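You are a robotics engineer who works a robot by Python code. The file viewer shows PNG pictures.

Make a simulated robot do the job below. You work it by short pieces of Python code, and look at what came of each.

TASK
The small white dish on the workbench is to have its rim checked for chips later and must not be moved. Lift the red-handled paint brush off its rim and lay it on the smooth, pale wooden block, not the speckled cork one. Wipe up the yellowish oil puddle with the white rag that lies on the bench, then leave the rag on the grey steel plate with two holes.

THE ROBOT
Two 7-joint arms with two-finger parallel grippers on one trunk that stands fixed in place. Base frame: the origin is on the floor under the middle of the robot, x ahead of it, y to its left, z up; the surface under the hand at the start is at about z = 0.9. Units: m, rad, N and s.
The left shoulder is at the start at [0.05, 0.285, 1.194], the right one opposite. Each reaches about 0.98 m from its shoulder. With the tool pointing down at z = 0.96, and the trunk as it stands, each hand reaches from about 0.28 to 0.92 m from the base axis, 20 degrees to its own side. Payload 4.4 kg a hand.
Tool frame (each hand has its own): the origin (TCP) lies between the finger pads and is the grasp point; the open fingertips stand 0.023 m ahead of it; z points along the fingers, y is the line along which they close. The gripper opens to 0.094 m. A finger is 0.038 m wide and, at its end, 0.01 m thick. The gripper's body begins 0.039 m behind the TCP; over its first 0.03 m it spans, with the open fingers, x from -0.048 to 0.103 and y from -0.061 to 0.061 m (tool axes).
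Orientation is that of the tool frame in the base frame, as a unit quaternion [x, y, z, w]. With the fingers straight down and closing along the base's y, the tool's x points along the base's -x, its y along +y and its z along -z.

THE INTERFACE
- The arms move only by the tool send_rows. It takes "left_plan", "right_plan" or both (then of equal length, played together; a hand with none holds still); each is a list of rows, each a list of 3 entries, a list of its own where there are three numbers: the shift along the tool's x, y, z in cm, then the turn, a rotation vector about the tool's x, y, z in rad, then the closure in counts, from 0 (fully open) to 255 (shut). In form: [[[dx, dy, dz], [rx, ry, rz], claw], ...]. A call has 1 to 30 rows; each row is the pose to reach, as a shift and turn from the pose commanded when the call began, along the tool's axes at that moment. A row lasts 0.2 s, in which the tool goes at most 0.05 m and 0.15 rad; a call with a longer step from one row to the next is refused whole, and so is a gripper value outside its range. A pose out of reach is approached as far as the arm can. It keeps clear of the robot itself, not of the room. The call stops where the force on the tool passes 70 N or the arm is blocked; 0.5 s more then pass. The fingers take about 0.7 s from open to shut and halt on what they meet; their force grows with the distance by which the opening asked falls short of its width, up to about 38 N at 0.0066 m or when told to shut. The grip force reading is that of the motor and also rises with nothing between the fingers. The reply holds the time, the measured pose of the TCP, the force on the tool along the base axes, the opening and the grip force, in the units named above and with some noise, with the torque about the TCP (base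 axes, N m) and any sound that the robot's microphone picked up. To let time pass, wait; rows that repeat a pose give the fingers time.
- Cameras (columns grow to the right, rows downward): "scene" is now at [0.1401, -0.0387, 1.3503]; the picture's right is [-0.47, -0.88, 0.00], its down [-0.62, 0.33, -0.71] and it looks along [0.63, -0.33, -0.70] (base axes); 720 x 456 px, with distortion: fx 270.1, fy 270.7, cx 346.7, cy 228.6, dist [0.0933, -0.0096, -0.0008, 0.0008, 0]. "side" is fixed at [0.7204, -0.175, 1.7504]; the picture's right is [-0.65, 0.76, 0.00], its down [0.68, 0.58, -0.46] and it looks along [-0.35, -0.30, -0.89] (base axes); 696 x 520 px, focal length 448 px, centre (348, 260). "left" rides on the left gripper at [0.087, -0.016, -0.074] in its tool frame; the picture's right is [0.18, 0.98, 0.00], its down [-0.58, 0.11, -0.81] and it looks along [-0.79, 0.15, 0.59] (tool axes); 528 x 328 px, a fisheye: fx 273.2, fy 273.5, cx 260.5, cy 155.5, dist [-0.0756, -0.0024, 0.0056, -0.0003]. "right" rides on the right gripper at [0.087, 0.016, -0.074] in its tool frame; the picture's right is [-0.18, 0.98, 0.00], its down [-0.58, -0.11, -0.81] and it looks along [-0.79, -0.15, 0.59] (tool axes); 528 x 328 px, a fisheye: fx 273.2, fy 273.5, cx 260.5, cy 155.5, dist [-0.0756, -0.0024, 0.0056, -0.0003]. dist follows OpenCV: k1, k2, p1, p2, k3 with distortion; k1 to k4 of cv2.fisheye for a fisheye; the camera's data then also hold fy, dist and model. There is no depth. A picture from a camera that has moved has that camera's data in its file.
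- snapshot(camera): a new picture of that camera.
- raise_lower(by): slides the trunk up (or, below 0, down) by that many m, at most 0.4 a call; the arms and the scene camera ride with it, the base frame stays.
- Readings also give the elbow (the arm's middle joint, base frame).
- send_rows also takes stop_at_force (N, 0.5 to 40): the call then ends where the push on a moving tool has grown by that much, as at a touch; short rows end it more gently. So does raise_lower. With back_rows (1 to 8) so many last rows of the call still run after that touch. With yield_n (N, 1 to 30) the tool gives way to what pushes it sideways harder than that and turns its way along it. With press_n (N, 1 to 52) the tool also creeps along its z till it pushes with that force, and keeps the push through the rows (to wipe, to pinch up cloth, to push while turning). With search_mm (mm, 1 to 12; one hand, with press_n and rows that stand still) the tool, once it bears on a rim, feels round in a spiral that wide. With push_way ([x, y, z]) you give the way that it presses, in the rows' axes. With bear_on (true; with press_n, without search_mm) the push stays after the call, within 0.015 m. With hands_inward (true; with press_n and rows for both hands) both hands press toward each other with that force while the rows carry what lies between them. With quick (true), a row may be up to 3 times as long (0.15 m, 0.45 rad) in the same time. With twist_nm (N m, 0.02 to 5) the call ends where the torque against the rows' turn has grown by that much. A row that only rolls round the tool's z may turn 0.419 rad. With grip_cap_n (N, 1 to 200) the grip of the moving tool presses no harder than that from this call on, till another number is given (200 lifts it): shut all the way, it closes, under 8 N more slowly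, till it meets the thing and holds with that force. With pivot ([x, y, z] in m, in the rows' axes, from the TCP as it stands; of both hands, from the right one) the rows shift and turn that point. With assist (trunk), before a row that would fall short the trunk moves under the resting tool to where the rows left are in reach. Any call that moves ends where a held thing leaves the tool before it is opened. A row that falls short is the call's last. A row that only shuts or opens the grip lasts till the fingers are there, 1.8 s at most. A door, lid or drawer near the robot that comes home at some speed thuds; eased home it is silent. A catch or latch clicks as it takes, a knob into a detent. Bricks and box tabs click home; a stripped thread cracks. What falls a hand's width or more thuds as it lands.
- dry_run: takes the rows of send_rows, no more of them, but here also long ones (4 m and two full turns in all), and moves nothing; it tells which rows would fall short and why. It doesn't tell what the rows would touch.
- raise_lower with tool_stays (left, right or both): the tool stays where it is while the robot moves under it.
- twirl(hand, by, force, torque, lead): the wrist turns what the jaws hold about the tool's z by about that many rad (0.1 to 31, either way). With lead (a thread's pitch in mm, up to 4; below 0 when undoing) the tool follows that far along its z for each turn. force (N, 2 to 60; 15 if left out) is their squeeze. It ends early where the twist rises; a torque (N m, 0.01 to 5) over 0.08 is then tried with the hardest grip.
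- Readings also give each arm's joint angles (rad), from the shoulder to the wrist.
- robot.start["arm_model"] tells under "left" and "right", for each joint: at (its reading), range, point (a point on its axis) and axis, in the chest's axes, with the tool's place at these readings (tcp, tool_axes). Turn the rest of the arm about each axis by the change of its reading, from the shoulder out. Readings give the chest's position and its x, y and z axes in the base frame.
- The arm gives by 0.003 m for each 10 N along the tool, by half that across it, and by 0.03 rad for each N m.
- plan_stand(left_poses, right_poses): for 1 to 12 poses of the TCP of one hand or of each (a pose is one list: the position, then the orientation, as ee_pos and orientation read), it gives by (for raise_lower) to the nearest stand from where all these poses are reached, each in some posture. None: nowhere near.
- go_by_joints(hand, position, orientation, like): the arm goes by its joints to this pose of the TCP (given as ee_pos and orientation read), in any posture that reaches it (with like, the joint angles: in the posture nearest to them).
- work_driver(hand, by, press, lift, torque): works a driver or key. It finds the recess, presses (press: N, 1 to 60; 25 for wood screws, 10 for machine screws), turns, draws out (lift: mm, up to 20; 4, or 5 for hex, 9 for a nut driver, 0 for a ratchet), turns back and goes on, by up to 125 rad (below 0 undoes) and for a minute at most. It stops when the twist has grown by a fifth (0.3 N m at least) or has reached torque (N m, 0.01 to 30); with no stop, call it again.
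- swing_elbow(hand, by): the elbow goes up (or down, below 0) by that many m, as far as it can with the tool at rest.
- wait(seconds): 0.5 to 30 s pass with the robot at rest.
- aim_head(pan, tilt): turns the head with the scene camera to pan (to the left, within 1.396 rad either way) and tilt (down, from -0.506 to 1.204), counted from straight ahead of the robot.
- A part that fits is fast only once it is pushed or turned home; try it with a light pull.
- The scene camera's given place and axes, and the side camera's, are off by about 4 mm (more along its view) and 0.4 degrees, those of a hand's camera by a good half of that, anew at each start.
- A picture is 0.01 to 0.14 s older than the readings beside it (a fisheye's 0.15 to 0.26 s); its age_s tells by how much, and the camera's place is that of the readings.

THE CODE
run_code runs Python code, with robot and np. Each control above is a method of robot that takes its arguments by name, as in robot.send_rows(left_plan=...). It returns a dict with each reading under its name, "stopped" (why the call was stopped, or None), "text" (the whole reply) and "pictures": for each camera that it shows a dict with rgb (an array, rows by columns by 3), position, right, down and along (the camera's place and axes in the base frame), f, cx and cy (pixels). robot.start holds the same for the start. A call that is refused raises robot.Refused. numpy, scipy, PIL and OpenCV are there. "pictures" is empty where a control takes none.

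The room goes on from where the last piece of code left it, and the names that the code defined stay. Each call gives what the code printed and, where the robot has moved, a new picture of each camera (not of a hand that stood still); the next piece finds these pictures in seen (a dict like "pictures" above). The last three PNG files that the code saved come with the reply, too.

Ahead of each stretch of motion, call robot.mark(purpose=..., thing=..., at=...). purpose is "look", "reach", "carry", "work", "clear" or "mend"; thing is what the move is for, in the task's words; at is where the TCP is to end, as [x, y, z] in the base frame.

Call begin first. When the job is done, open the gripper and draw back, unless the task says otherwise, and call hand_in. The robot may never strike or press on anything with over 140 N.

Request:
begin()

```text
The code runs in /workdir/runs/start0.
t: 0.0
left_ee_pos: [0.5892, -0.0272, 1.13]
left_orientation: [0.0, 1.0, 0.0, -0.001]
left_ft_force: [0.3, 0.6, -0.3]
left_wrist_torque: [0.02, 0.01, -0.04]
left_finger_gap: 0.0939
left_finger_force: 0.1
left_joint angles: [1.557, 0.18, -1.314, 1.487, -1.606, 1.822, -1.84]
left_elbow: [0.4693, 0.3415, 1.1933]
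right_ee_pos: [0.405, -0.4287, 1.1599]
right_orientation: [0.0, 1.0, 0.0, -0.001]
right_ft_force: [-0.5, 0.6, 0.5]
right_wrist_torque: [-0.01, -0.04, 0.0]
right_finger_gap: 0.094
right_finger_force: 0.0
right_joint angles: [1.025, 1.319, -0.586, 2.21, 1.744, -2.011, 0.864]
right_elbow: [0.1589, -0.6884, 1.1504]
trunk travel left (down, up): [-0.273, 0.29]
chest position: [-0.0003, -0.0007, 1.1943]
chest axes: [[1.0, 0.0, 0.0], [0.0, 1.0, 0.0], [0.0, 0.0, 1.0]]
head pan, tilt: [-0.489, 0.782]
at 0 s; pictures: scene, right, left, side
```

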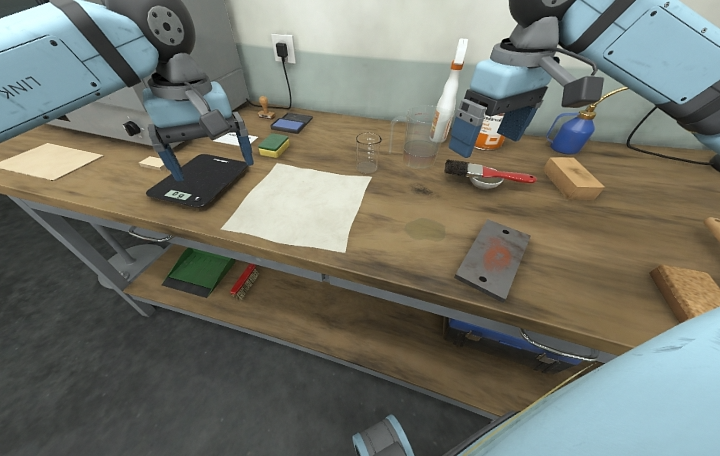

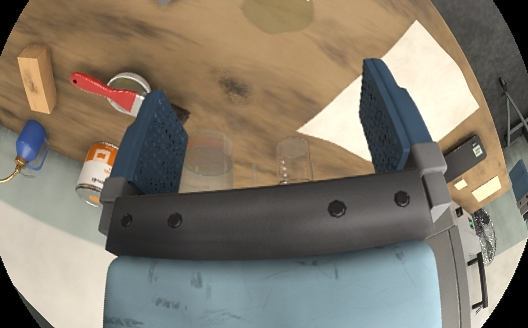

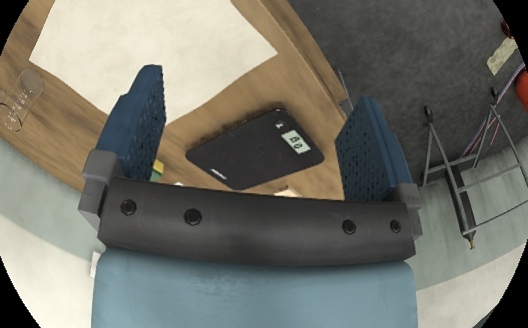

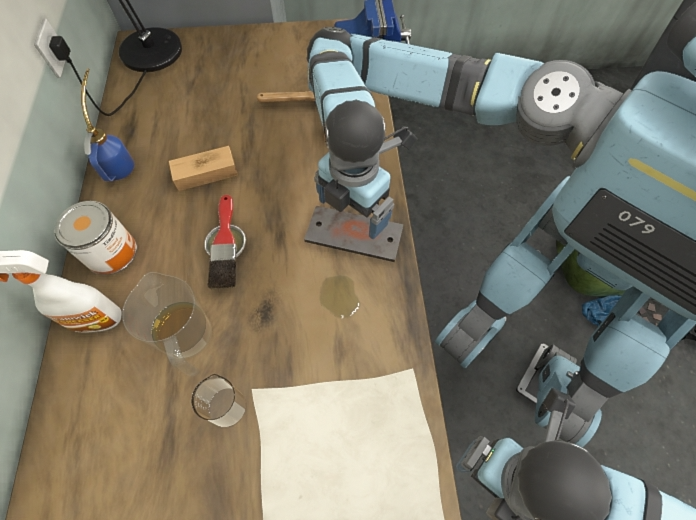

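```python
import cv2, json
from PIL import Image
from scipy.spatial.transform import Rotation as Rot
S=robot.start
print(S.keys())
for k,p in S['pictures'].items():
    print(k,{a:(b if a!='rgb' else b.shape) for a,b in p.items()})
print(json.dumps(S['arm_model']))
def crop(p,box,sc,name):
    im=Image.fromarray(p['rgb']).crop(box)
    im=im.resize((im.width*sc,im.height*sc),Image.BICUBIC); im.save(name)
P=S['pictures']
crop(P['side'],(140,120,440,360),4,'a.png')
crop(P['scene'],(390,120,720,340),4,'b.png')
```

```text
dict_keys(['stopped', 'text', 't', 'left_ee_pos', 'left_orientation', 'left_ft_force', 'left_wrist_torque', 'left_finger_gap', 'left_finger_force', 'left_joint angles', 'left_elbow', 'right_ee_pos', 'right_orientation', 'right_ft_force', 'right_wrist_torque', 'right_finger_gap', 'right_finger_force', 'right_joint angles', 'right_elbow', 'trunk travel left (down, up)', 'chest position', 'chest axes', 'head pan, tilt', 'pictures', 'arm_model'])
scene {'position': array([ 0.1401, -0.0387,  1.3503]), 'right': array([-0.4696, -0.8829,  0.    ]), 'down': array([-0.6222,  0.3309, -0.7095]), 'along': array([ 0.6264, -0.3332, -0.7047]), 'f': 270.1, 'cx': 346.7, 'cy': 228.6, 'fy': 270.7, 'dist': array([ 0.0933, -0.0096, -0.0008,  0.0008,  0.    ]), 'model': 'radial', 'age_s': 0.033, 'rgb': (456, 720, 3)}
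right {'position': array([ 0.3193, -0.4123,  1.2325]), 'right': array([1.842e-01, 9.829e-01, 1.000e-04]), 'down': array([ 0.5814, -0.109 ,  0.8063]), 'along': array([ 0.7925, -0.1484, -0.5916]), 'f': 273.2, 'cx': 260.5, 'cy': 155.5, 'fy': 273.5, 'dist': array([-0.0756, -0.0024,  0.0056, -0.0003]), 'model': 'fisheye', 'age_s': 0.182, 'rgb': (328, 528, 3)}
left {'position': array([ 0.5018, -0.0432,  1.2045]), 'right': array([-0.1828,  0.9831, -0.0016]), 'down': array([0.5821, 0.1096, 0.8057]), 'along': array([ 0.7923,  0.1464, -0.5923]), 'f': 273.2, 'cx': 260.5, 'cy': 155.5, 'fy': 273.5, 'dist': array([-0.0756, -0.0024,  0.0056, -0.0003]), 'model': 'fisheye', 'age_s': 0.243, 'rgb': (328, 528, 3)}
side {'position': array([ 0.7204, -0.175 ,  1.7504]), 'right': array([-0.6484,  0.7613,  0.    ]), 'down': array([ 0.6764,  0.5761, -0.4589]), 'along': array([-0.3493, -0.2975, -0.8885]), 'f': 447.5, 'cx': 348.0, 'cy': 260.0, 'age_s': 0.096, 'rgb': (520, 696, 3)}
{"left": {"at": [1.55718, 0.17925, -1.31423, 1.48685, -1.6064, 1.82282, -1.8401], "range": [[-1.15192, 2.96706], [-0.40143, 2.56563], [-2.56563, 2.56563], [0.03491, 2.51327], [-2.86234, 2.86234], [-2.00713, 2.00713], [-3.00197, 3.00197]], "point": [[0.05, 0.2094, 0.0], [0.05, 0.285, 0.0], [0.174, 0.3075, -0.0017], [0.4668, 0.3408, -0.0006], [0.5191, 0.2265, 0.0306], [0.5891, -0.0274, 0.0985], [0.5891, -0.0274, 0.0435]], "axis": [[0.0, -1.0, 0.0], [0.0137, 0.0, 0.9999], [-0.9839, -0.1783, 0.0134], [0.032, -0.2498, -0.9678], [-0.2577, 0.9335, -0.2494], [0.9639, 0.2661, 0.0], [0.0, 0.0001, 1.0]], "slides": [false, false, false, false, false, false, false], "tcp": [0.5891, -0.0274, -0.0635], "tool_axes": [[-1.0, 0.0, 0.0], [0.0, 1.0, -0.0001], [0.0, -0.0001, -1.0]]}, "right": {"at": [1.02521, 1.31982, -0.58643, 2.21011, 1.74341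, -2.00992, 0.86411], "range": [[-1.15192, 2.96706], [-0.40143, 2.56563], [-2.56563, 2.56563], [0.03491, 2.51327], [-2.86234, 2.86234], [-2.00713, 2.00713], [-3.00197, 3.00197]], "point": [[0.05, -0.2094, 0.0], [0.05, -0.285, 0.0], [0.0768, -0.407, -0.0162], [0.157, -0.6891, -0.0455], [0.2463, -0.6149, 0.0121], [0.4062, -0.4277, 0.1277], [0.4062, -0.4277, 0.0727]], "axis": [[0.0, -1.0, 0.0], [-0.5189, 0.0, -0.8548], [0.2124, -0.9686, -0.1289], [-0.4026, -0.2069, 0.8917], [0.5879, 0.6882, 0.4251], [0.7604, -0.6495, 0.0], [-0.0001, -0.0001, -1.0]], "slides": [false, false, false, false, false, false, false], "tcp": [0.4062, -0.4277, -0.0343], "tool_axes": [[-1.0, 0.0003, 0.0001], [0.0003, 1.0, -0.0001], [-0.0001, -0.0001, -1.0]]}}
at 0 s; pictures: a.png, b.png
```

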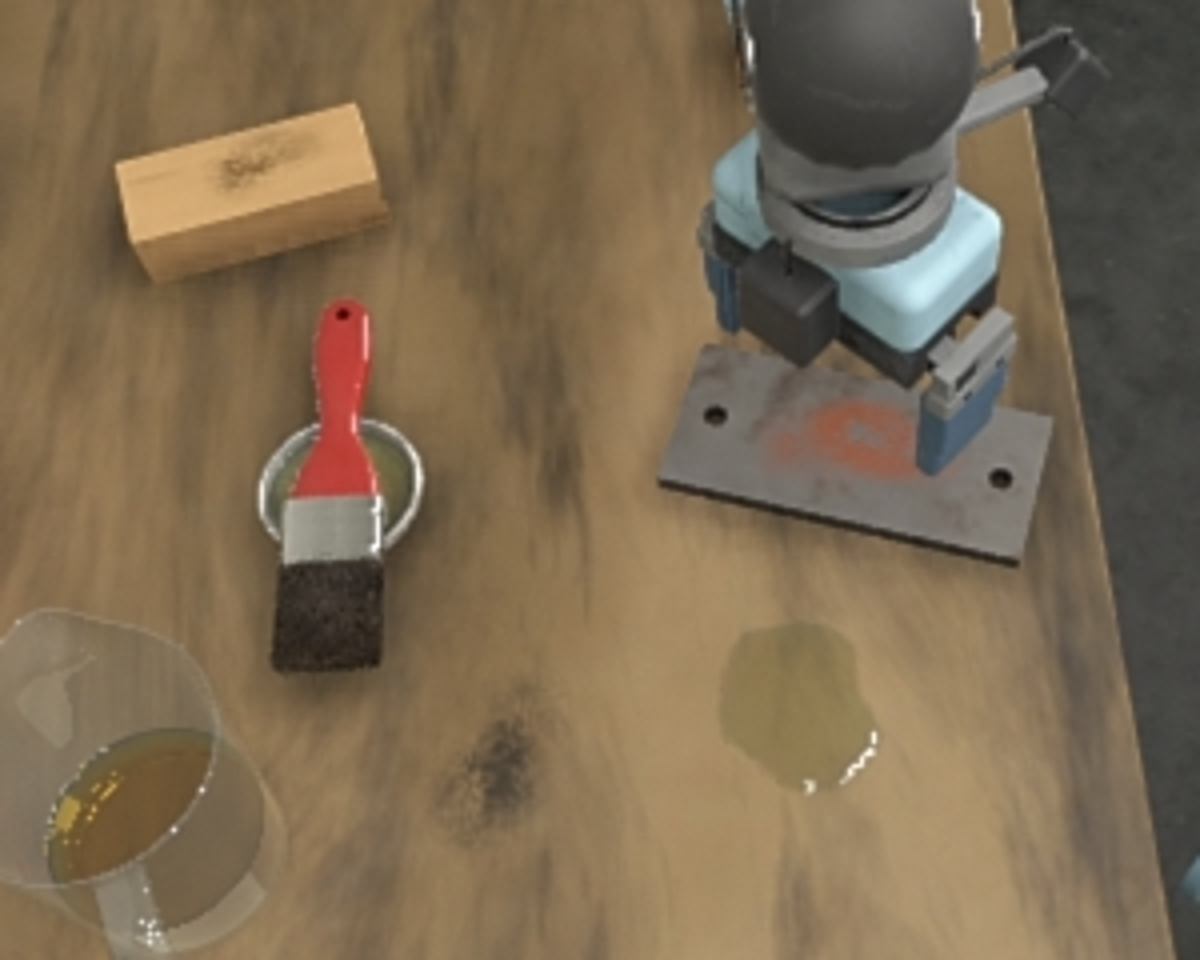

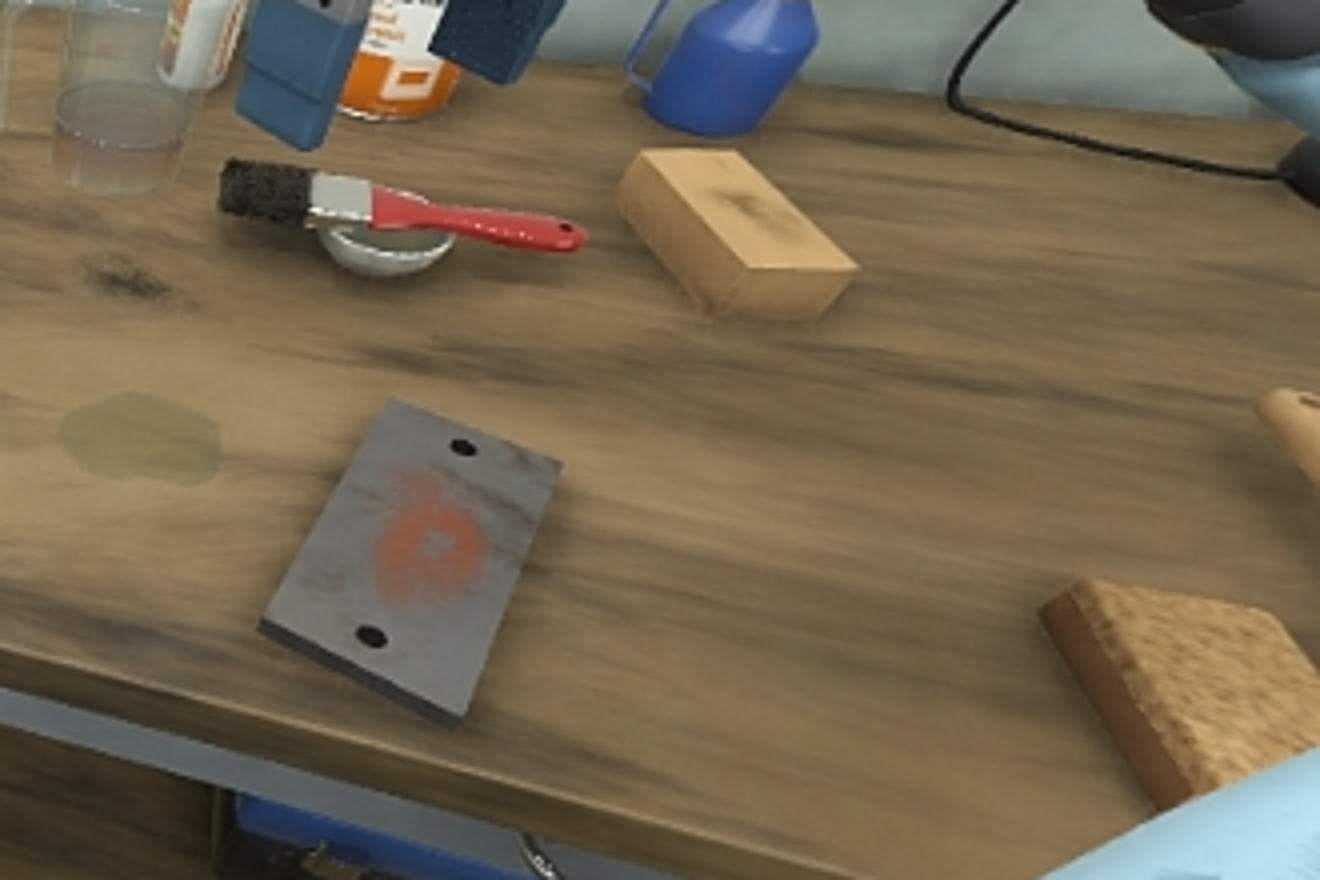

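```python
def ray(p,uv):
    K=np.array([[p['f'],0,p['cx']],[0,p.get('fy',p['f']),p['cy']],[0,0,1.]])
    pt=np.array([[uv]],float)
    m=p.get('model')
    if m=='fisheye': n=cv2.fisheye.undistortPoints(pt,K,np.array(p['dist']))[0,0]
    elif m=='radial': n=cv2.undistortPointsIter(pt,K,np.array(p['dist']),None,None,(3,100,1e-9))[0,0]
    else: n=np.array([(uv[0]-p['cx'])/p['f'],(uv[1]-p['cy'])/p['f']])
    d=n[0]*p['right']+n[1]*p['down']+p['along']
    return np.array(p['position']),d/np.linalg.norm(d)
def onz(p,uv,z):
    o,d=ray(p,uv); return o+d*(z-o[2])/d[2]
def proj(p,X):
    X=np.atleast_2d(np.array(X,float)); D=X-p['position']
    C=np.stack([D@p['right'],D@p['down'],D@p['along']],1)
    K=np.array([[p['f'],0,p['cx']],[0,p.get('fy',p['f']),p['cy']],[0,0,1.]])
    m=p.get('model')
    if m=='fisheye': return cv2.fisheye.projectPoints(C[None],np.zeros(3),np.zeros(3),K,np.array(p['dist']))[0][0]
    return cv2.projectPoints(C,np.zeros(3),np.zeros(3),K,np.array(p['dist']) if m else None)[0][:,0]
def tri(*obs):
    A=np.zeros((3,3));b=np.zeros(3);R=[]
    for p,uv in obs:
        o,d=ray(p,uv);M=np.eye(3)-np.outer(d,d);A+=M;b+=M@o;R.append((o,M))
    X=np.linalg.solve(A,b)
    return X.round(4),[round(float(np.linalg.norm(M@(X-o))),4) for o,M in R]
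np.set_printoptions(suppress=True,precision=4)
sa=lambda u,v:(P['side'],(140+u/4-.5,120+v/4-.5))
sb=lambda u,v:(P['scene'],(390+u/4-.5,120+v/4-.5))
pts={'hole_far':((715,414),(462,447)),'hole_near':((1001,478),(372,636)),'plate c1':((659,480),(391,399)),'plate c2':((1019,560),(263,619)),'plate c3':((1053,417),(463,715)),'plate c4':((706,345),(563,462)),
'brushhole':((343,314),(564,227)),'blk1':((116,164),(736,151)),'blk2':((356,103),(859,268)),'blk3':((378,180),(749,267)),'blk4':((132,243),(642,150)),
'ferr/red near':((377,495),(372,223)),'ferr/red far':((291,497),(373,184)),'ferr near':((381,559),(308,208)),'ferr far':((283,562),(314,172)),'bristle near':((380,662),(220,198)),'bristle far':((274,662),(228,160)),'puddle':((797,705),(143,438)),'knot':((500,768),(128,280))}
for k,(a,b) in pts.items(): print(k,*tri(sa(*a),sb(*b)))
crop(P['right'],(0,0,264,164),5,'a.png')
crop(P['scene'],(190,110,460,280),4,'b.png')
```

```text
hole_far [ 0.3617 -0.5667  0.9023] [0.0032, 0.0032]
hole_near [ 0.2915 -0.4201  0.9044] [0.0026, 0.0026]
plate c1 [ 0.4104 -0.5646  0.8997] [0.0011, 0.0011]
plate c2 [ 0.3234 -0.3827  0.9022] [0.0022, 0.0022]
plate c3 [ 0.2427 -0.4217  0.905 ] [0.003, 0.003]
plate c4 [ 0.3295 -0.6032  0.9014] [0.0019, 0.0019]
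brushhole [ 0.4589 -0.7549  0.93  ] [0.0029, 0.0029]
blk1 [ 0.4702 -0.941   0.9237] [0.0022, 0.0022]
blk2 [ 0.3495 -0.8648  0.9267] [0.0031, 0.0031]
blk3 [ 0.3801 -0.8128  0.9267] [0.0023, 0.0023]
blk4 [ 0.501  -0.8882  0.9248] [0.0017, 0.0017]
ferr/red near [ 0.524  -0.6584  0.9271] [0.0018, 0.0018]
ferr/red far [ 0.5548 -0.69    0.9305] [0.0016, 0.0016]
ferr near [ 0.5501 -0.6247  0.9347] [0.0016, 0.0016]
ferr far [ 0.5833 -0.6632  0.9329] [0.0012, 0.0012]
bristle near [ 0.5894 -0.5839  0.9333] [0.0009, 0.0009]
bristle far [ 0.6242 -0.6233  0.9335] [0.0017, 0.0017]
puddle [ 0.459  -0.4224  0.8906] [0.001, 0.001]
knot [ 0.5844 -0.5129  0.8932] [0.002, 0.002]
at 0 s; pictures: a.png, b.png
```

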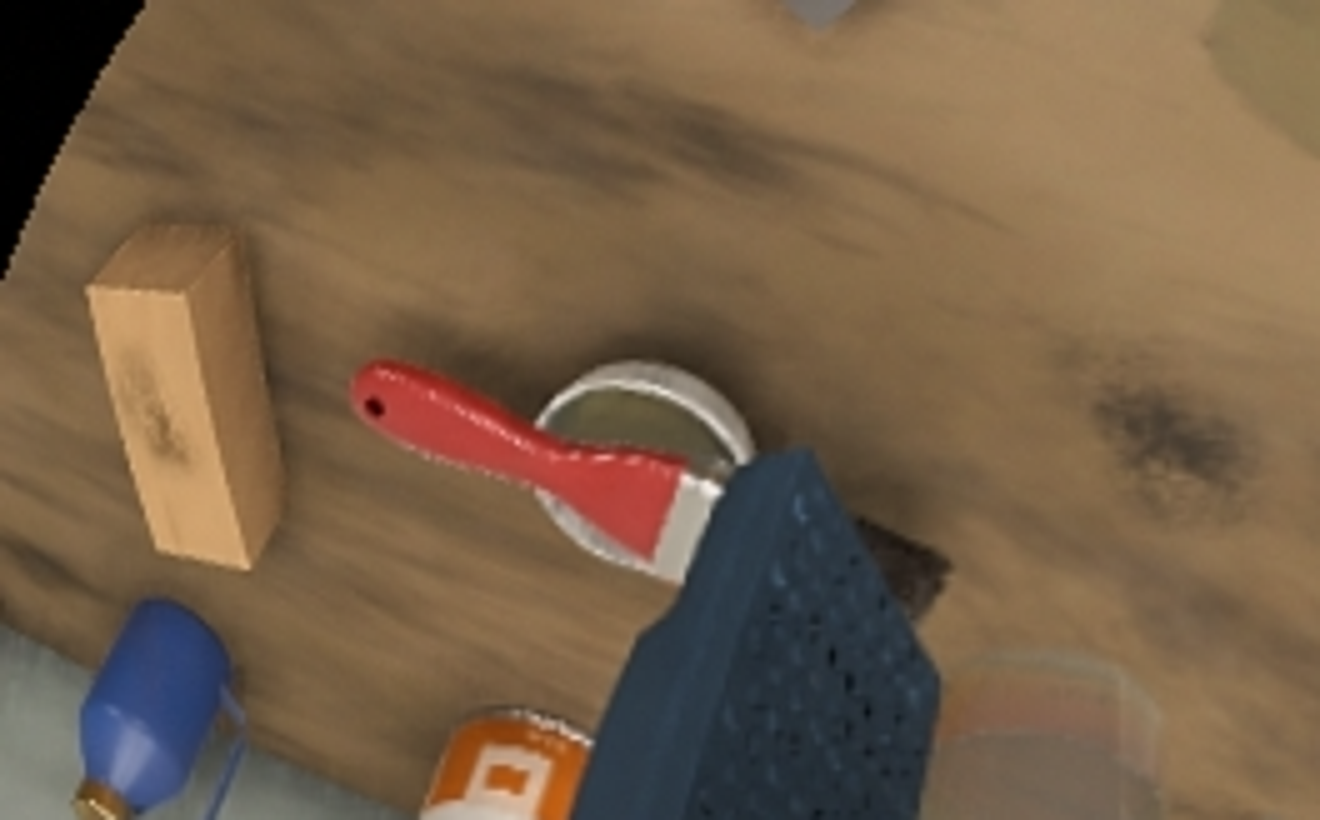

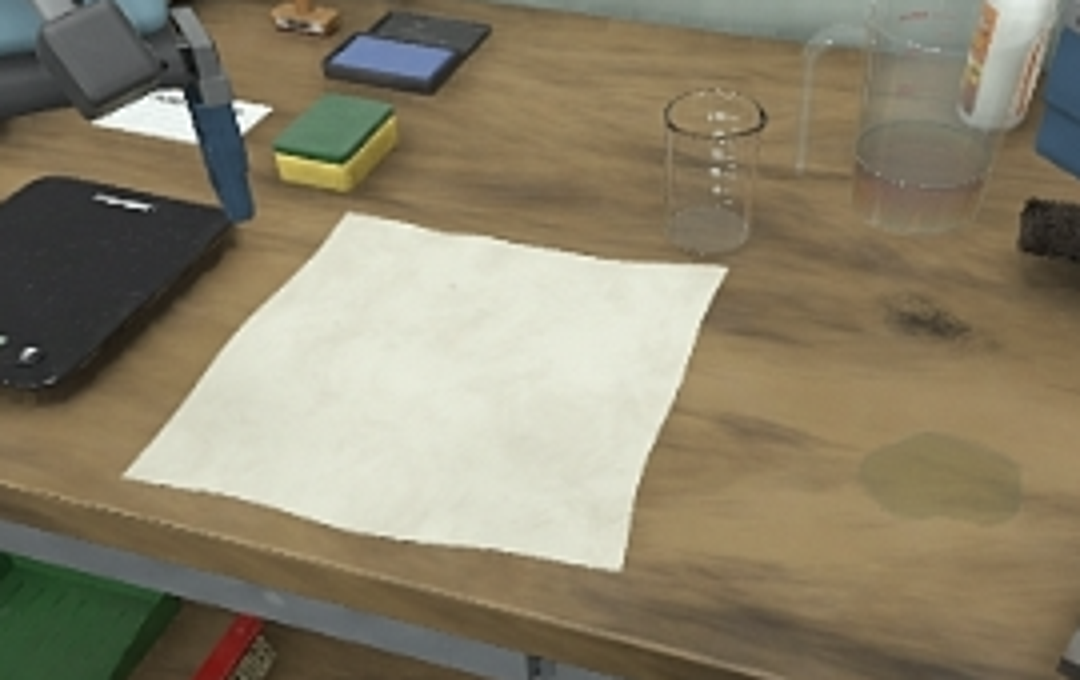

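```python
sr=lambda u,v:(P['right'],(u/5-.5,v/5-.5))
sc=lambda u,v:(P['scene'],(190+u/4-.5,110+v/4-.5))
pr={'brushhole':(374,407),'blk1':(156,550),'blk2':(86,286),'blk3':(185,293),'blk4':(249,571),'ferr/red near':(685,466),'ferr/red far':(652,560),'knot':(1165,438)}
for k,c in pr.items():
    a,b=pts[k]
    print(k,*tri(sa(*a),sb(*b),sr(*c)),'| side+right',*tri(sa(*a),sr(*c)))
print('rag c',tri(sc(728,267),(P['side'],(252,389)),(P['right'],(296,131))))
print('rag c2',tri(sc(622,570),(P['side'],(413.5,368.5)),(P['right'],(416,20))))
for uv in [(728,267),(622,570),(124,476),(348,212)]: print(onz(*sc(*uv),0.895))
def ortho(p,z,x0,x1,y0,y1,res=0.001,grid=0.05):
    xs=np.arange(x1,x0,-res);ys=np.arange(y1,y0,-res)
    X,Y=np.meshgrid(xs,ys,indexing='ij')
    W=np.stack([X.ravel(),Y.ravel(),np.full(X.size,z)],1)
    D=W-p['position'];C=np.stack([D@p['right'],D@p['down'],D@p['along']],1)
    a=C[:,0]/C[:,2];b=C[:,1]/C[:,2];r2=a*a+b*b;m=p.get('model')
    if m=='fisheye':
        r=np.sqrt(r2);t=np.arctan(r);k=p['dist'];s=t*(1+k[0]*t**2+k[1]*t**4+k[2]*t**6+k[3]*t**8)/np.maximum(r,1e-9);a,b=a*s,b*s
    elif m=='radial':
        k=p['dist'];s=1+k[0]*r2+k[1]*r2*r2;a,b=a*s+2*k[2]*a*b+k[3]*(r2+2*a*a),b*s+k[2]*(r2+2*b*b)+2*k[3]*a*b
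    u=(a*p['f']+p['cx']);v=(b*p.get('fy',p['f'])+p['cy']);u[C[:,2]<=0]=-10
    im=cv2.remap(p['rgb'],u.reshape(X.shape).astype('f4'),v.reshape(X.shape).astype('f4'),cv2.INTER_CUBIC)
    if grid:
        ov=im.copy()
        for x in np.arange(np.ceil(x0/grid)*grid,x1,grid):
            r=int(round((x1-x)/res));cv2.line(ov,(0,r),(im.shape[1],r),(0,255,255),1);cv2.putText(im,'%.2f'%x,(2,r-2),0,.4,(255,0,255),1)
        for y in np.arange(np.ceil(y0/grid)*grid,y1,grid):
            c=int(round((y1-y)/res));cv2.line(ov,(c,0),(c,im.shape[0]),(0,255,255),1);cv2.putText(im,'%.2f'%y,(c+1,12),0,.4,(255,0,255),1)
        im=cv2.addWeighted(im,.75,ov,.25,0)
    return im
Image.fromarray(ortho(P['side'],0.893,0.1,1.0,-1.1,0.15)).save('a.png')
Image.fromarray(ortho(P['scene'],0.893,0.1,1.0,-1.1,0.15)).save('b.png')
```

```text
brushhole [ 0.4601 -0.7528  0.9313] [0.0041, 0.0024, 0.0029] | side+right [ 0.4602 -0.7506  0.9355] [0.0031, 0.0031]
blk1 [ 0.4722 -0.9376  0.9266] [0.0032, 0.0035, 0.0042] | side+right [ 0.4731 -0.932   0.9329] [0.0024, 0.0024]
blk2 [ 0.3507 -0.864   0.9274] [0.0037, 0.0028, 0.0022] | side+right [ 0.3512 -0.8611  0.9317] [0.0025, 0.0025]
blk3 [ 0.3815 -0.8115  0.9275] [0.0033, 0.002, 0.0026] | side+right [ 0.3821 -0.8085  0.9318] [0.0024, 0.0024]
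blk4 [ 0.5029 -0.8845  0.9277] [0.003, 0.0033, 0.0044] | side+right [ 0.5038 -0.8796  0.9334] [0.0026, 0.0026]
ferr/red near [ 0.5249 -0.6533  0.9296] [0.0047, 0.0025, 0.0056] | side+right [ 0.5257 -0.6511  0.933 ] [0.0048, 0.0048]
ferr/red far [ 0.5558 -0.6843  0.9334] [0.0048, 0.003, 0.0061] | side+right [ 0.5567 -0.6818  0.9368] [0.005, 0.005]
knot [ 0.5838 -0.5104  0.8943] [0.0038, 0.0007, 0.0031] | side+right [ 0.5835 -0.5104  0.8952] [0.0035, 0.0035]
rag c (array([ 0.7063, -0.4203,  0.8952]), [0.0026, 0.0021, 0.0032])
rag c2 (array([ 0.4806, -0.2142,  0.8989]), [0.0014, 0.0011, 0.0014])
[ 0.7037 -0.4214  0.895 ]
[ 0.4822 -0.2165  0.895 ]
[0.6842 0.0078 0.895 ]
[ 0.9059 -0.1975  0.895 ]
at 0 s; pictures: a.png, b.png
```

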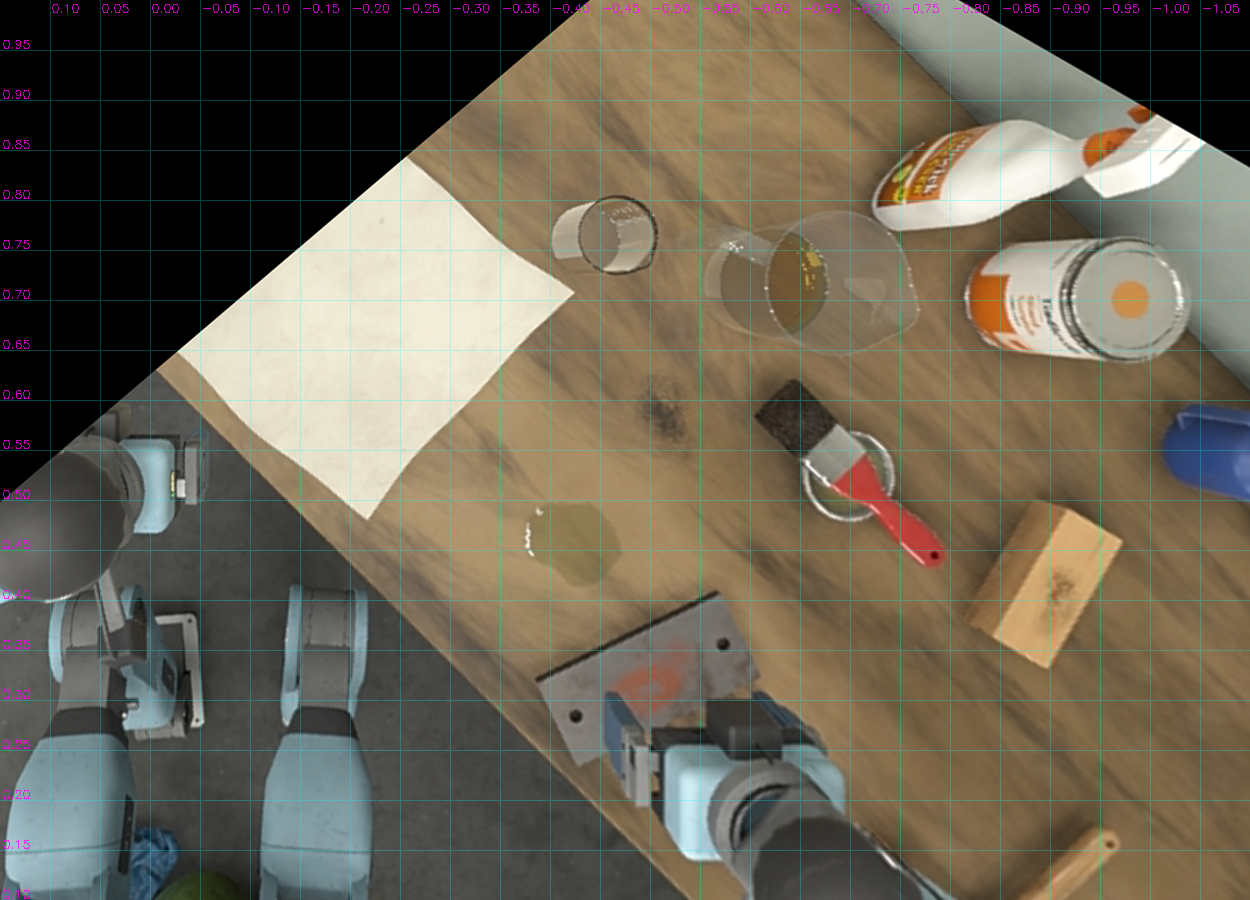

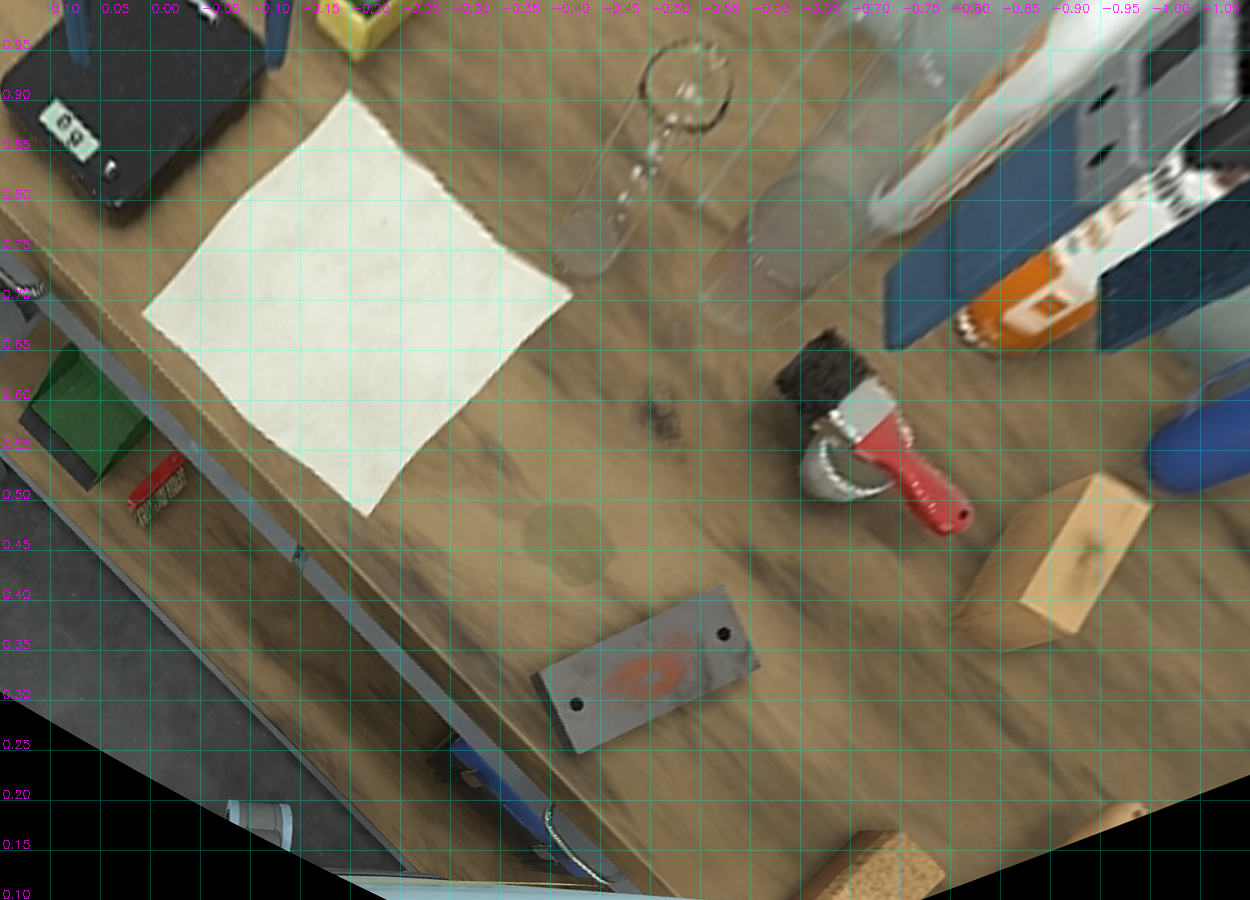

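```python
R0=Rot.from_quat([0,1,0,0])
def Ryaw(deg): return Rot.from_euler('z',deg,degrees=True)*R0
cmd={'p':np.array(S['right_ee_pos']),'R':Rot.from_quat(S['right_orientation']),'c':0}
def torows(poses):
    out=[]
    for p,R,c in poses:
        out.append([(cmd['R'].inv().apply(np.array(p)-cmd['p'])*100).tolist(),(cmd['R'].inv()*R).as_rotvec().tolist(),int(round(c))])
    return out
def path(wps,R1=None,c1=None,v=0.04,w=0.13,nmin=3,blend=0.04,rspan=(0,1)):
    pts=[cmd['p']]+[np.array(q,float) for q in wps]
    dense=[pts[0]]
    for i in range(1,len(pts)-1):
        a,b,c=pts[i-1],pts[i],pts[i+1]
        r=min(blend,np.linalg.norm(b-a)/2,np.linalg.norm(c-b)/2)
        A=b+(a-b)/np.linalg.norm(a-b)*r;C=b+(c-b)/np.linalg.norm(c-b)*r
        for t in np.linspace(0,1,9): dense.append((1-t)**2*A+2*t*(1-t)*b+t*t*C)
    dense.append(pts[-1]);dense=np.array(dense)
    s=np.r_[0,np.cumsum(np.linalg.norm(np.diff(dense,axis=0),axis=1)+1e-9)]
    R1=cmd['R'] if R1 is None else R1;c1=cmd['c'] if c1 is None else c1
    rv=(cmd['R'].inv()*R1).as_rotvec()
    n=nmin
    while True:
        k=np.arange(n);sp=np.minimum(1,np.minimum(k+1,n-k)/2.5);u=np.cumsum(sp)/sp.sum()
        ur=np.clip((u-rspan[0])/(rspan[1]-rspan[0]),0,1)
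        if np.diff(np.r_[0,u]).max()*s[-1]<=v and np.diff(np.r_[0,ur]).max()*np.linalg.norm(rv)<=w: break
        n+=1
    return [(np.array([np.interp(a*s[-1],s,dense[:,j]) for j in range(3)]),cmd['R']*Rot.from_rotvec(rv*b),cmd['c']+(c1-cmd['c'])*a) for a,b in zip(u,ur)]
def show(r):
    print('stopped:',r['stopped'],'t',r['t'])
    for k in ['ee_pos','orientation','ft_force','wrist_torque','finger_gap','finger_force','joint angles','elbow']: print(' ',k,r['right_'+k])
    ex=[l for l in r['text'].split('\n') if not l.startswith(('left_','right_','t:','chest axes','head','trunk'))]
    print(ex)
def run(poses,**kw):
    global last
    r=robot.send_rows(right_plan=torows(poses),**kw);last=r
    cmd['c']=poses[-1][2]
    if r['stopped'] or 'press_n' in kw:
        cmd['p']=np.array(r['right_ee_pos']);cmd['R']=Rot.from_quat(r['right_orientation'])
    else: cmd['p']=np.array(poses[-1][0]);cmd['R']=poses[-1][1]
    show(r);return r
def dry(poses): print(robot.dry_run(right_plan=torows(poses))['text'])
pl=path([[0.478,-0.733,1.03]],Ryaw(46),70)
print(len(pl));dry(pl)
dry([([0.478,-0.733,1.03],Ryaw(46),70),([0.478,-0.733,0.935],Ryaw(46),70),([0.478,-0.733,1.0],Ryaw(46),70),([0.36,-0.835,1.0],Ryaw(-30),70),([0.36,-0.835,0.95],Ryaw(-30),70),([0.36,-0.835,1.05],Ryaw(-30),70),([0.69,-0.21,1.0],Ryaw(0),70),([0.69,-0.21,0.92],Ryaw(0),70),([0.69,-0.21,1.15],Ryaw(0),70),([0.46,-0.42,1.15],Ryaw(0),70),([0.46,-0.42,0.92],Ryaw(0),70),([0.46,-0.42,1.15],Ryaw(0),70),([0.326,-0.493,1.15],Ryaw(0),70),([0.326,-0.493,0.95],Ryaw(0),70)])
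```

```text
11
every row is in reach
every row is in reach
at 0 s; pictures: scene, side
```

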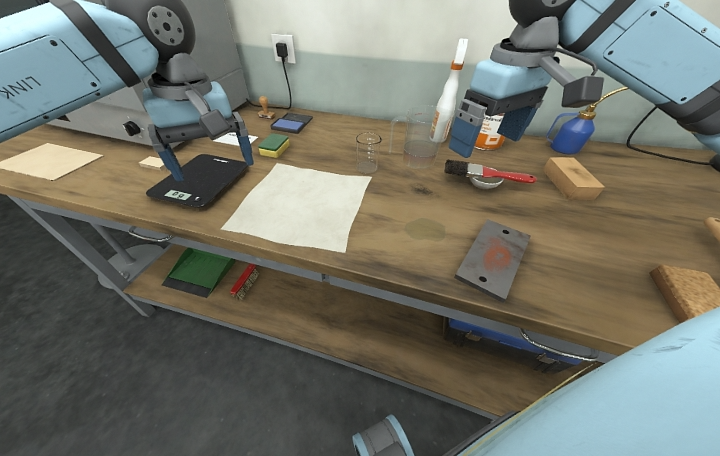

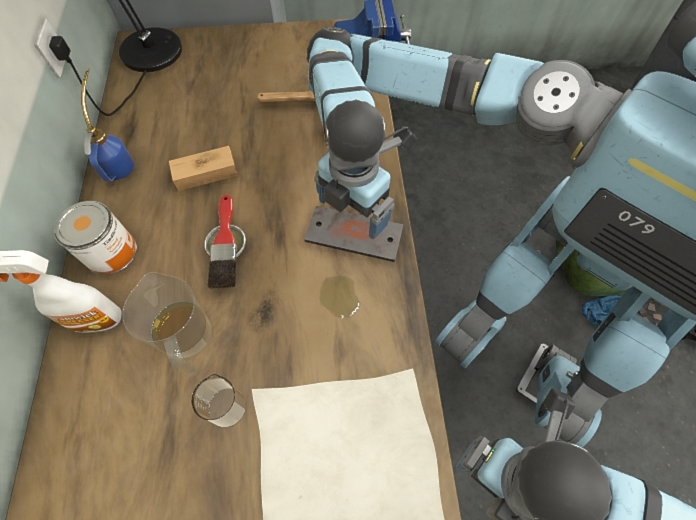

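```python
robot.mark(purpose="reach",thing="red-handled paint brush",at=[0.480,-0.731,0.937])
pl=path([[0.480,-0.731,1.06],[0.480,-0.731,1.0]],Ryaw(46),90)
r=run(pl)
```

```text
stopped: None t 2.9
  ee_pos [0.4816, -0.7301, 1.0001]
  orientation [-0.392, 0.92, 0.0, 0.0]
  ft_force [-0.2, 0.0, -0.2]
  wrist_torque [0.01, 0.0, -0.01]
  finger_gap 0.0612
  finger_force 0.0
  joint angles [0.77, 1.529, -0.812, 1.524, 1.541, -1.527, -0.82]
  elbow [0.0824, -0.7063, 1.1789]
["right joints allow a turn about the tool's z of: [3.665, -2.094]", 'chest position: [0.0006, 0.0005, 1.1921]']
at 3 s; pictures: scene, right, side
```

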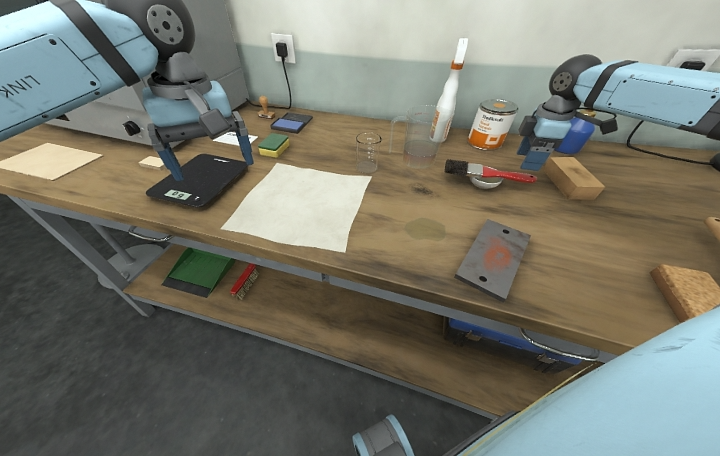

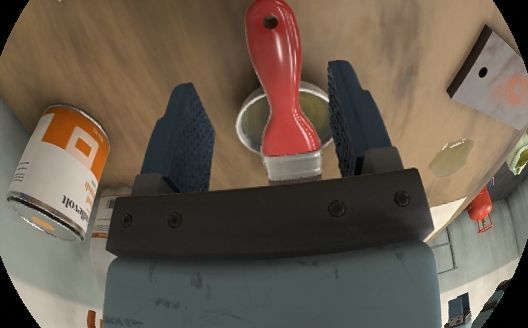

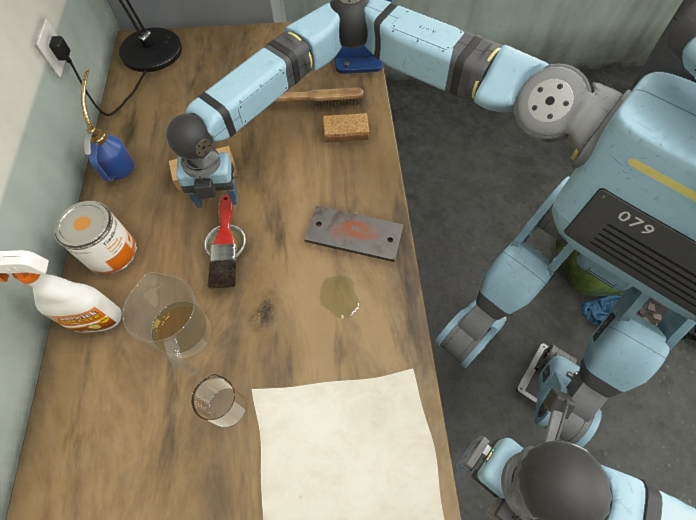

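```python
H1=seen['right'];V1=dict(seen)
crop(H1,(180,0,400,200),5,'a.png')
print(tri((H1,(270,21)),sr(374,407)),tri((H1,(270,21)),sr(374,407),sa(343,314),sb(564,227)))
print(tri((H1,(320.5,150)),sr(685,466)),tri((H1,(262,155)),sr(652,560)))
Image.fromarray(ortho(H1,0.935,0.40,0.62,-0.82,-0.58,res=0.00025,grid=0.02)).save('b.png')
```

```text
(array([ 0.4582, -0.7418,  0.9394]), [0.0004, 0.0004]) (array([ 0.4585, -0.745 ,  0.9376]), [0.0035, 0.0013, 0.0064, 0.0046])
(array([ 0.5222, -0.6412,  0.9389]), [0.0013, 0.0013]) (array([ 0.5565, -0.6754,  0.9379]), [0.0014, 0.0014])
at 3 s; pictures: a.png, b.png
```

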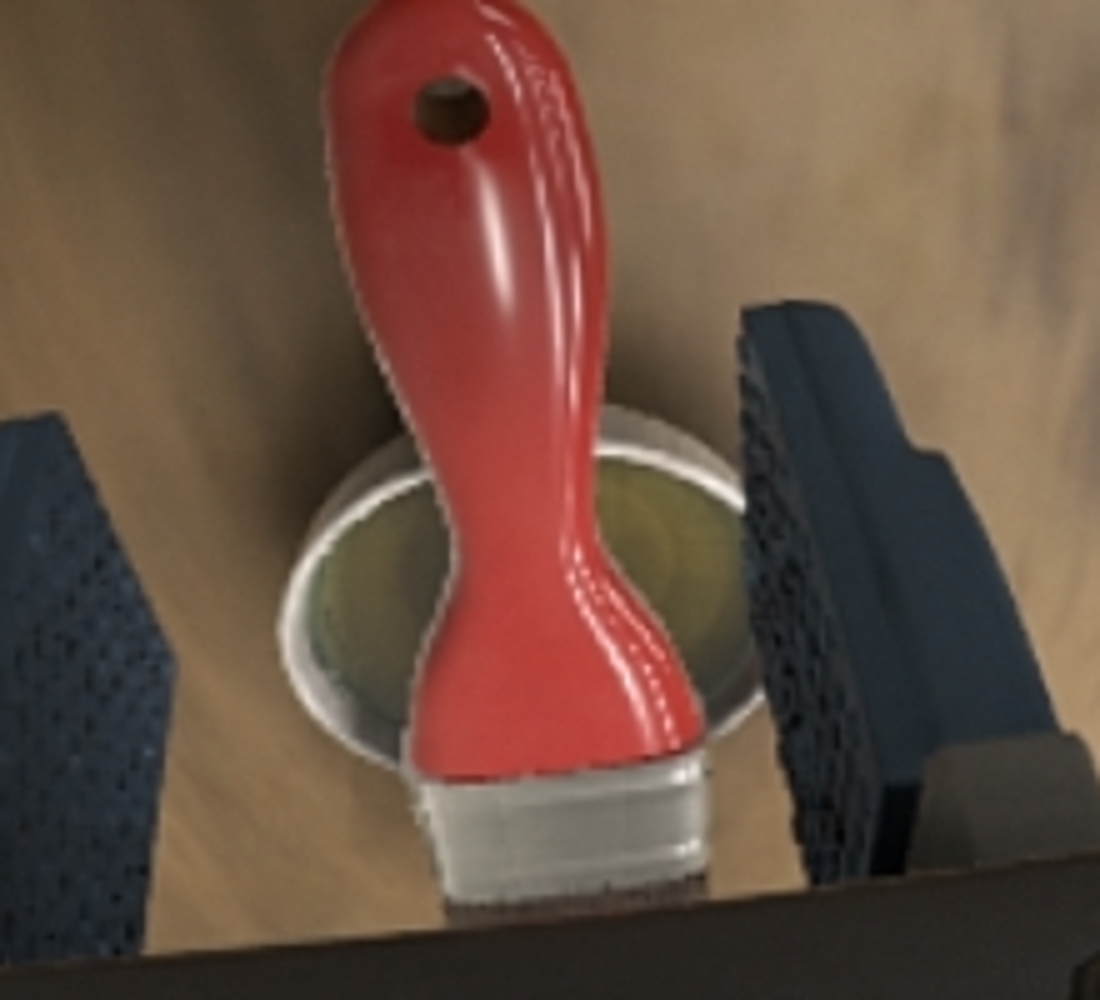

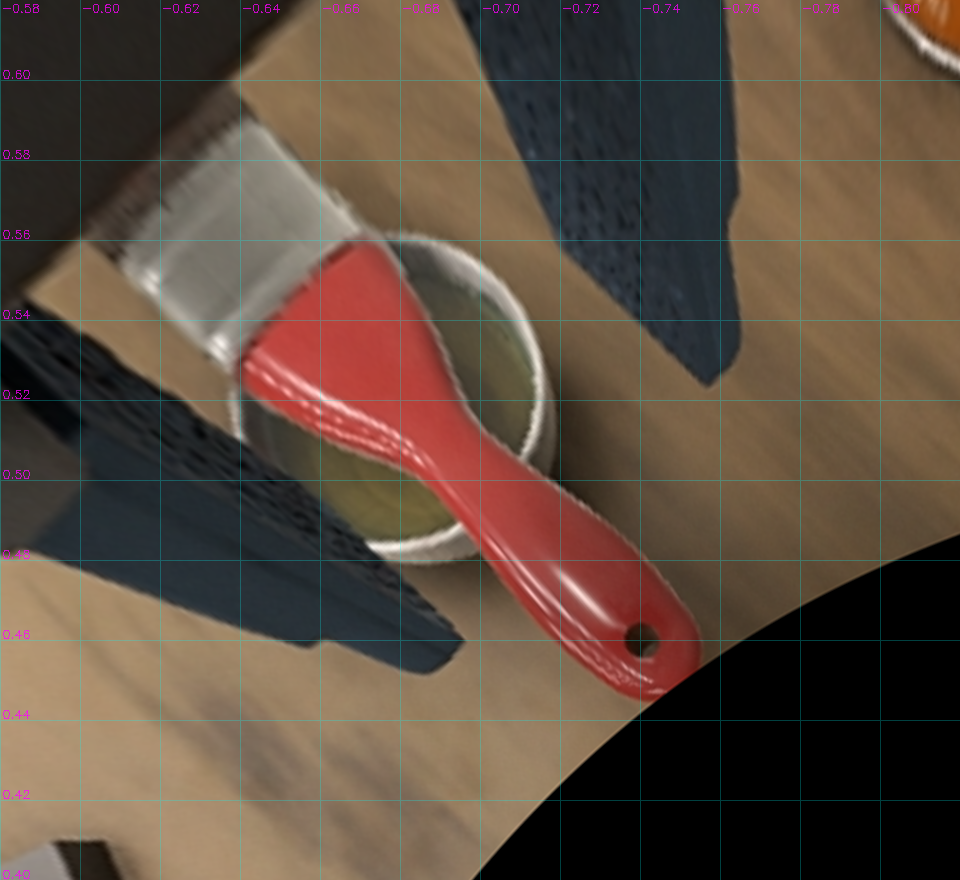

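```python
Rm=Rot.from_quat(last['right_orientation']);pm=np.array(last['right_ee_pos'])
im=cv2.resize(H1['rgb'],None,fx=4,fy=4,interpolation=cv2.INTER_CUBIC)
for sy in(-1,1):
  for sx in(-1,0,1):
    for z in (0.023,0,-0.02):
        u=proj(H1,pm+Rm.apply([sx*0.019,sy*0.0306,z]))[0]
        cv2.circle(im,tuple(((u+.5)*4).astype(int).tolist()),3,(0,255,0),-1)
for z in np.arange(0,0.08,0.01):
    u=proj(H1,pm+Rm.apply([0,0,z]))[0];cv2.circle(im,tuple(((u+.5)*4).astype(int).tolist()),3,(255,255,0),-1)
Image.fromarray(im[0:900,480:1700]).save('a.png')
```

```text
at 3 s; pictures: a.png
```

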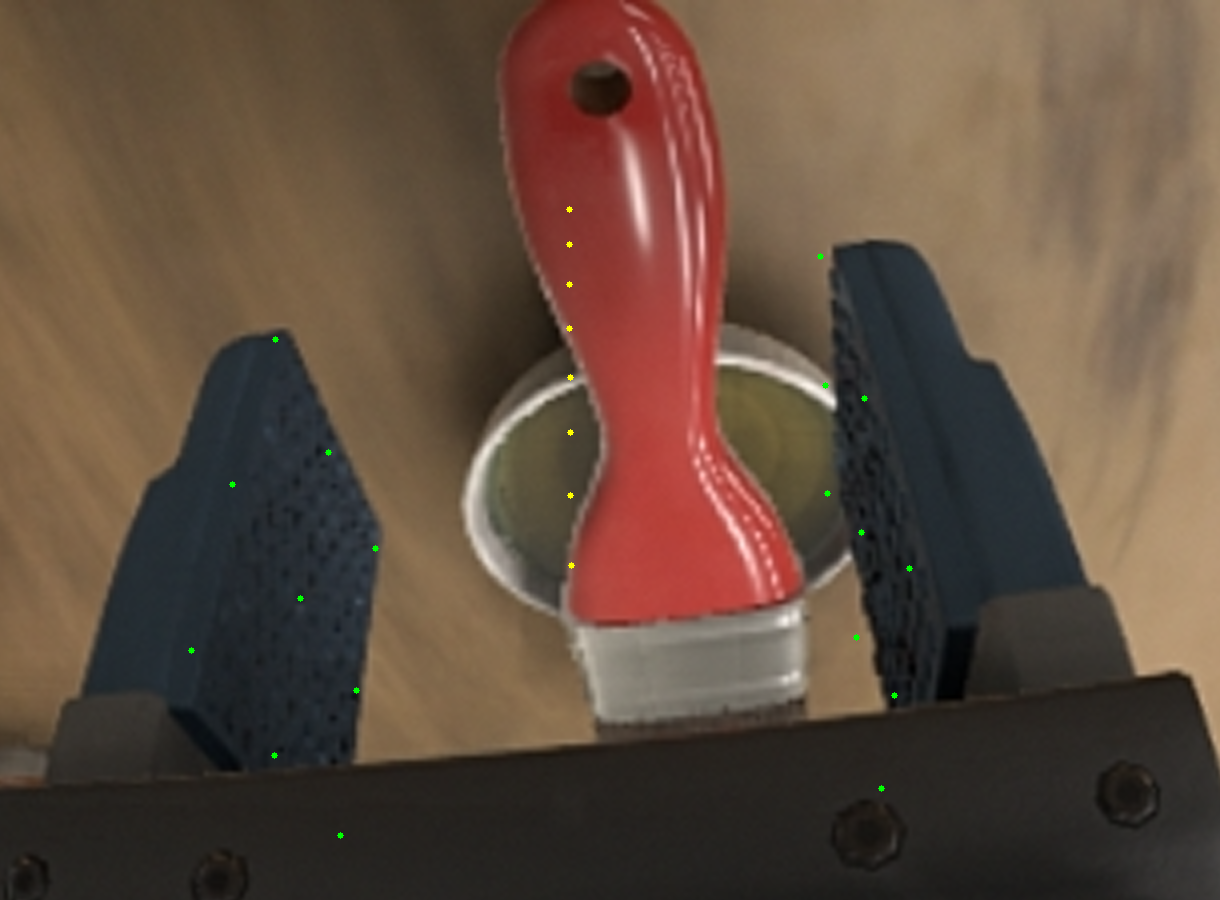

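```python
cmd['p']=cmd['p']+np.array([0.0013,0.001,0])
robot.mark(purpose="reach",thing="red-handled paint brush",at=[0.478,-0.724,0.941])
pl=path([[0.478,-0.724,0.975],[0.478,-0.724,0.941]],None,120,v=0.02)
r=run(pl)
```

```text
stopped: None t 4.1
  ee_pos [0.4788, -0.7245, 0.9406]
  orientation [-0.392, 0.92, 0.0, 0.0]
  ft_force [-0.2, 0.1, -0.2]
  wrist_torque [0.01, 0.02, -0.01]
  finger_gap 0.0515
  finger_force 0.1
  joint angles [0.691, 1.517, -0.862, 1.529, 1.536, -1.398, -0.805]
  elbow [0.0849, -0.7028, 1.1739]
["right joints allow a turn about the tool's z of: [3.665, -2.094]", 'chest position: [0.0007, 0.0003, 1.1921]']
at 4 s; pictures: scene, right, side
```

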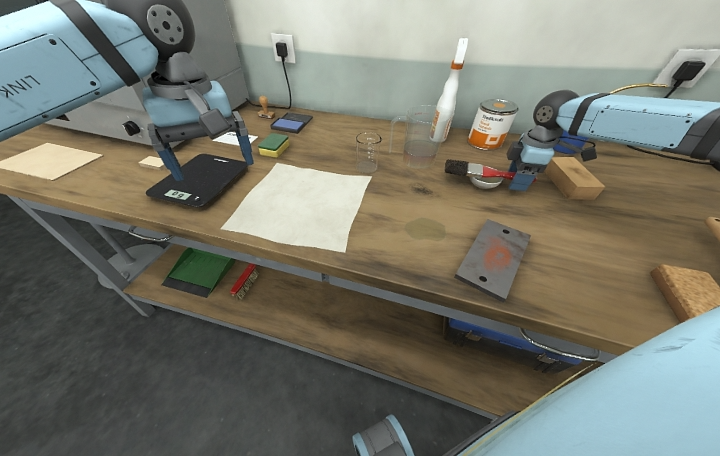

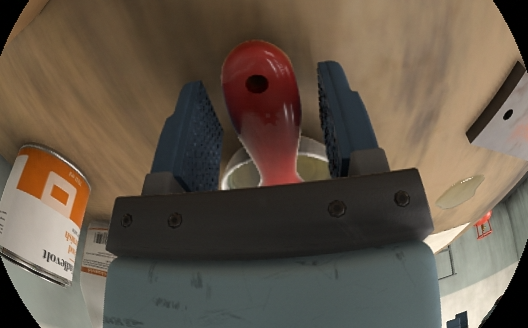

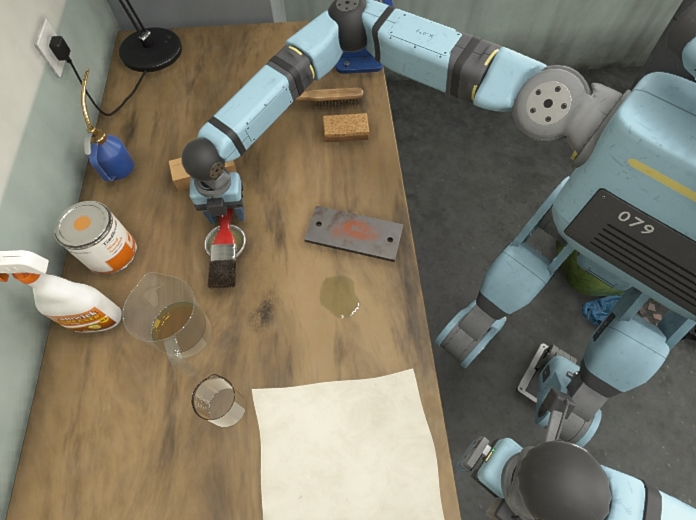

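```python
H2=seen['right']
Rm=Rot.from_quat(last['right_orientation']);pm=np.array(last['right_ee_pos'])
X,e=tri((H1,(270,21)),(H2,(256.7,84)));print(X,e,Rm.inv().apply(X-pm))
im=cv2.resize(H2['rgb'],None,fx=4,fy=4,interpolation=cv2.INTER_CUBIC)
for sy in(-1,1):
  for sx in(-1,0,1):
    for z in (0.023,0.007):
        u=proj(H2,pm+Rm.apply([sx*0.019,sy*0.0257,z]))[0]+[3,-3]
        cv2.circle(im,tuple(((u+.5)*4).astype(int).tolist()),3,(0,255,0),-1)
for x in np.arange(-0.06,0.05,0.01):
    u=proj(H2,pm+Rm.apply([x,0,0.007]))[0]+[3,-3];cv2.circle(im,tuple(((u+.5)*4).astype(int).tolist()),3,(255,255,0),-1)
Image.fromarray(im[0:900,480:1700]).save('a.png')
crop(seen['scene'],(430,120,620,220),6,'b.png')
```

```text
[ 0.459  -0.7406  0.9358] [0.0002, 0.0002] [0.0253 0.0031 0.0048]
at 4 s; pictures: a.png, b.png
```

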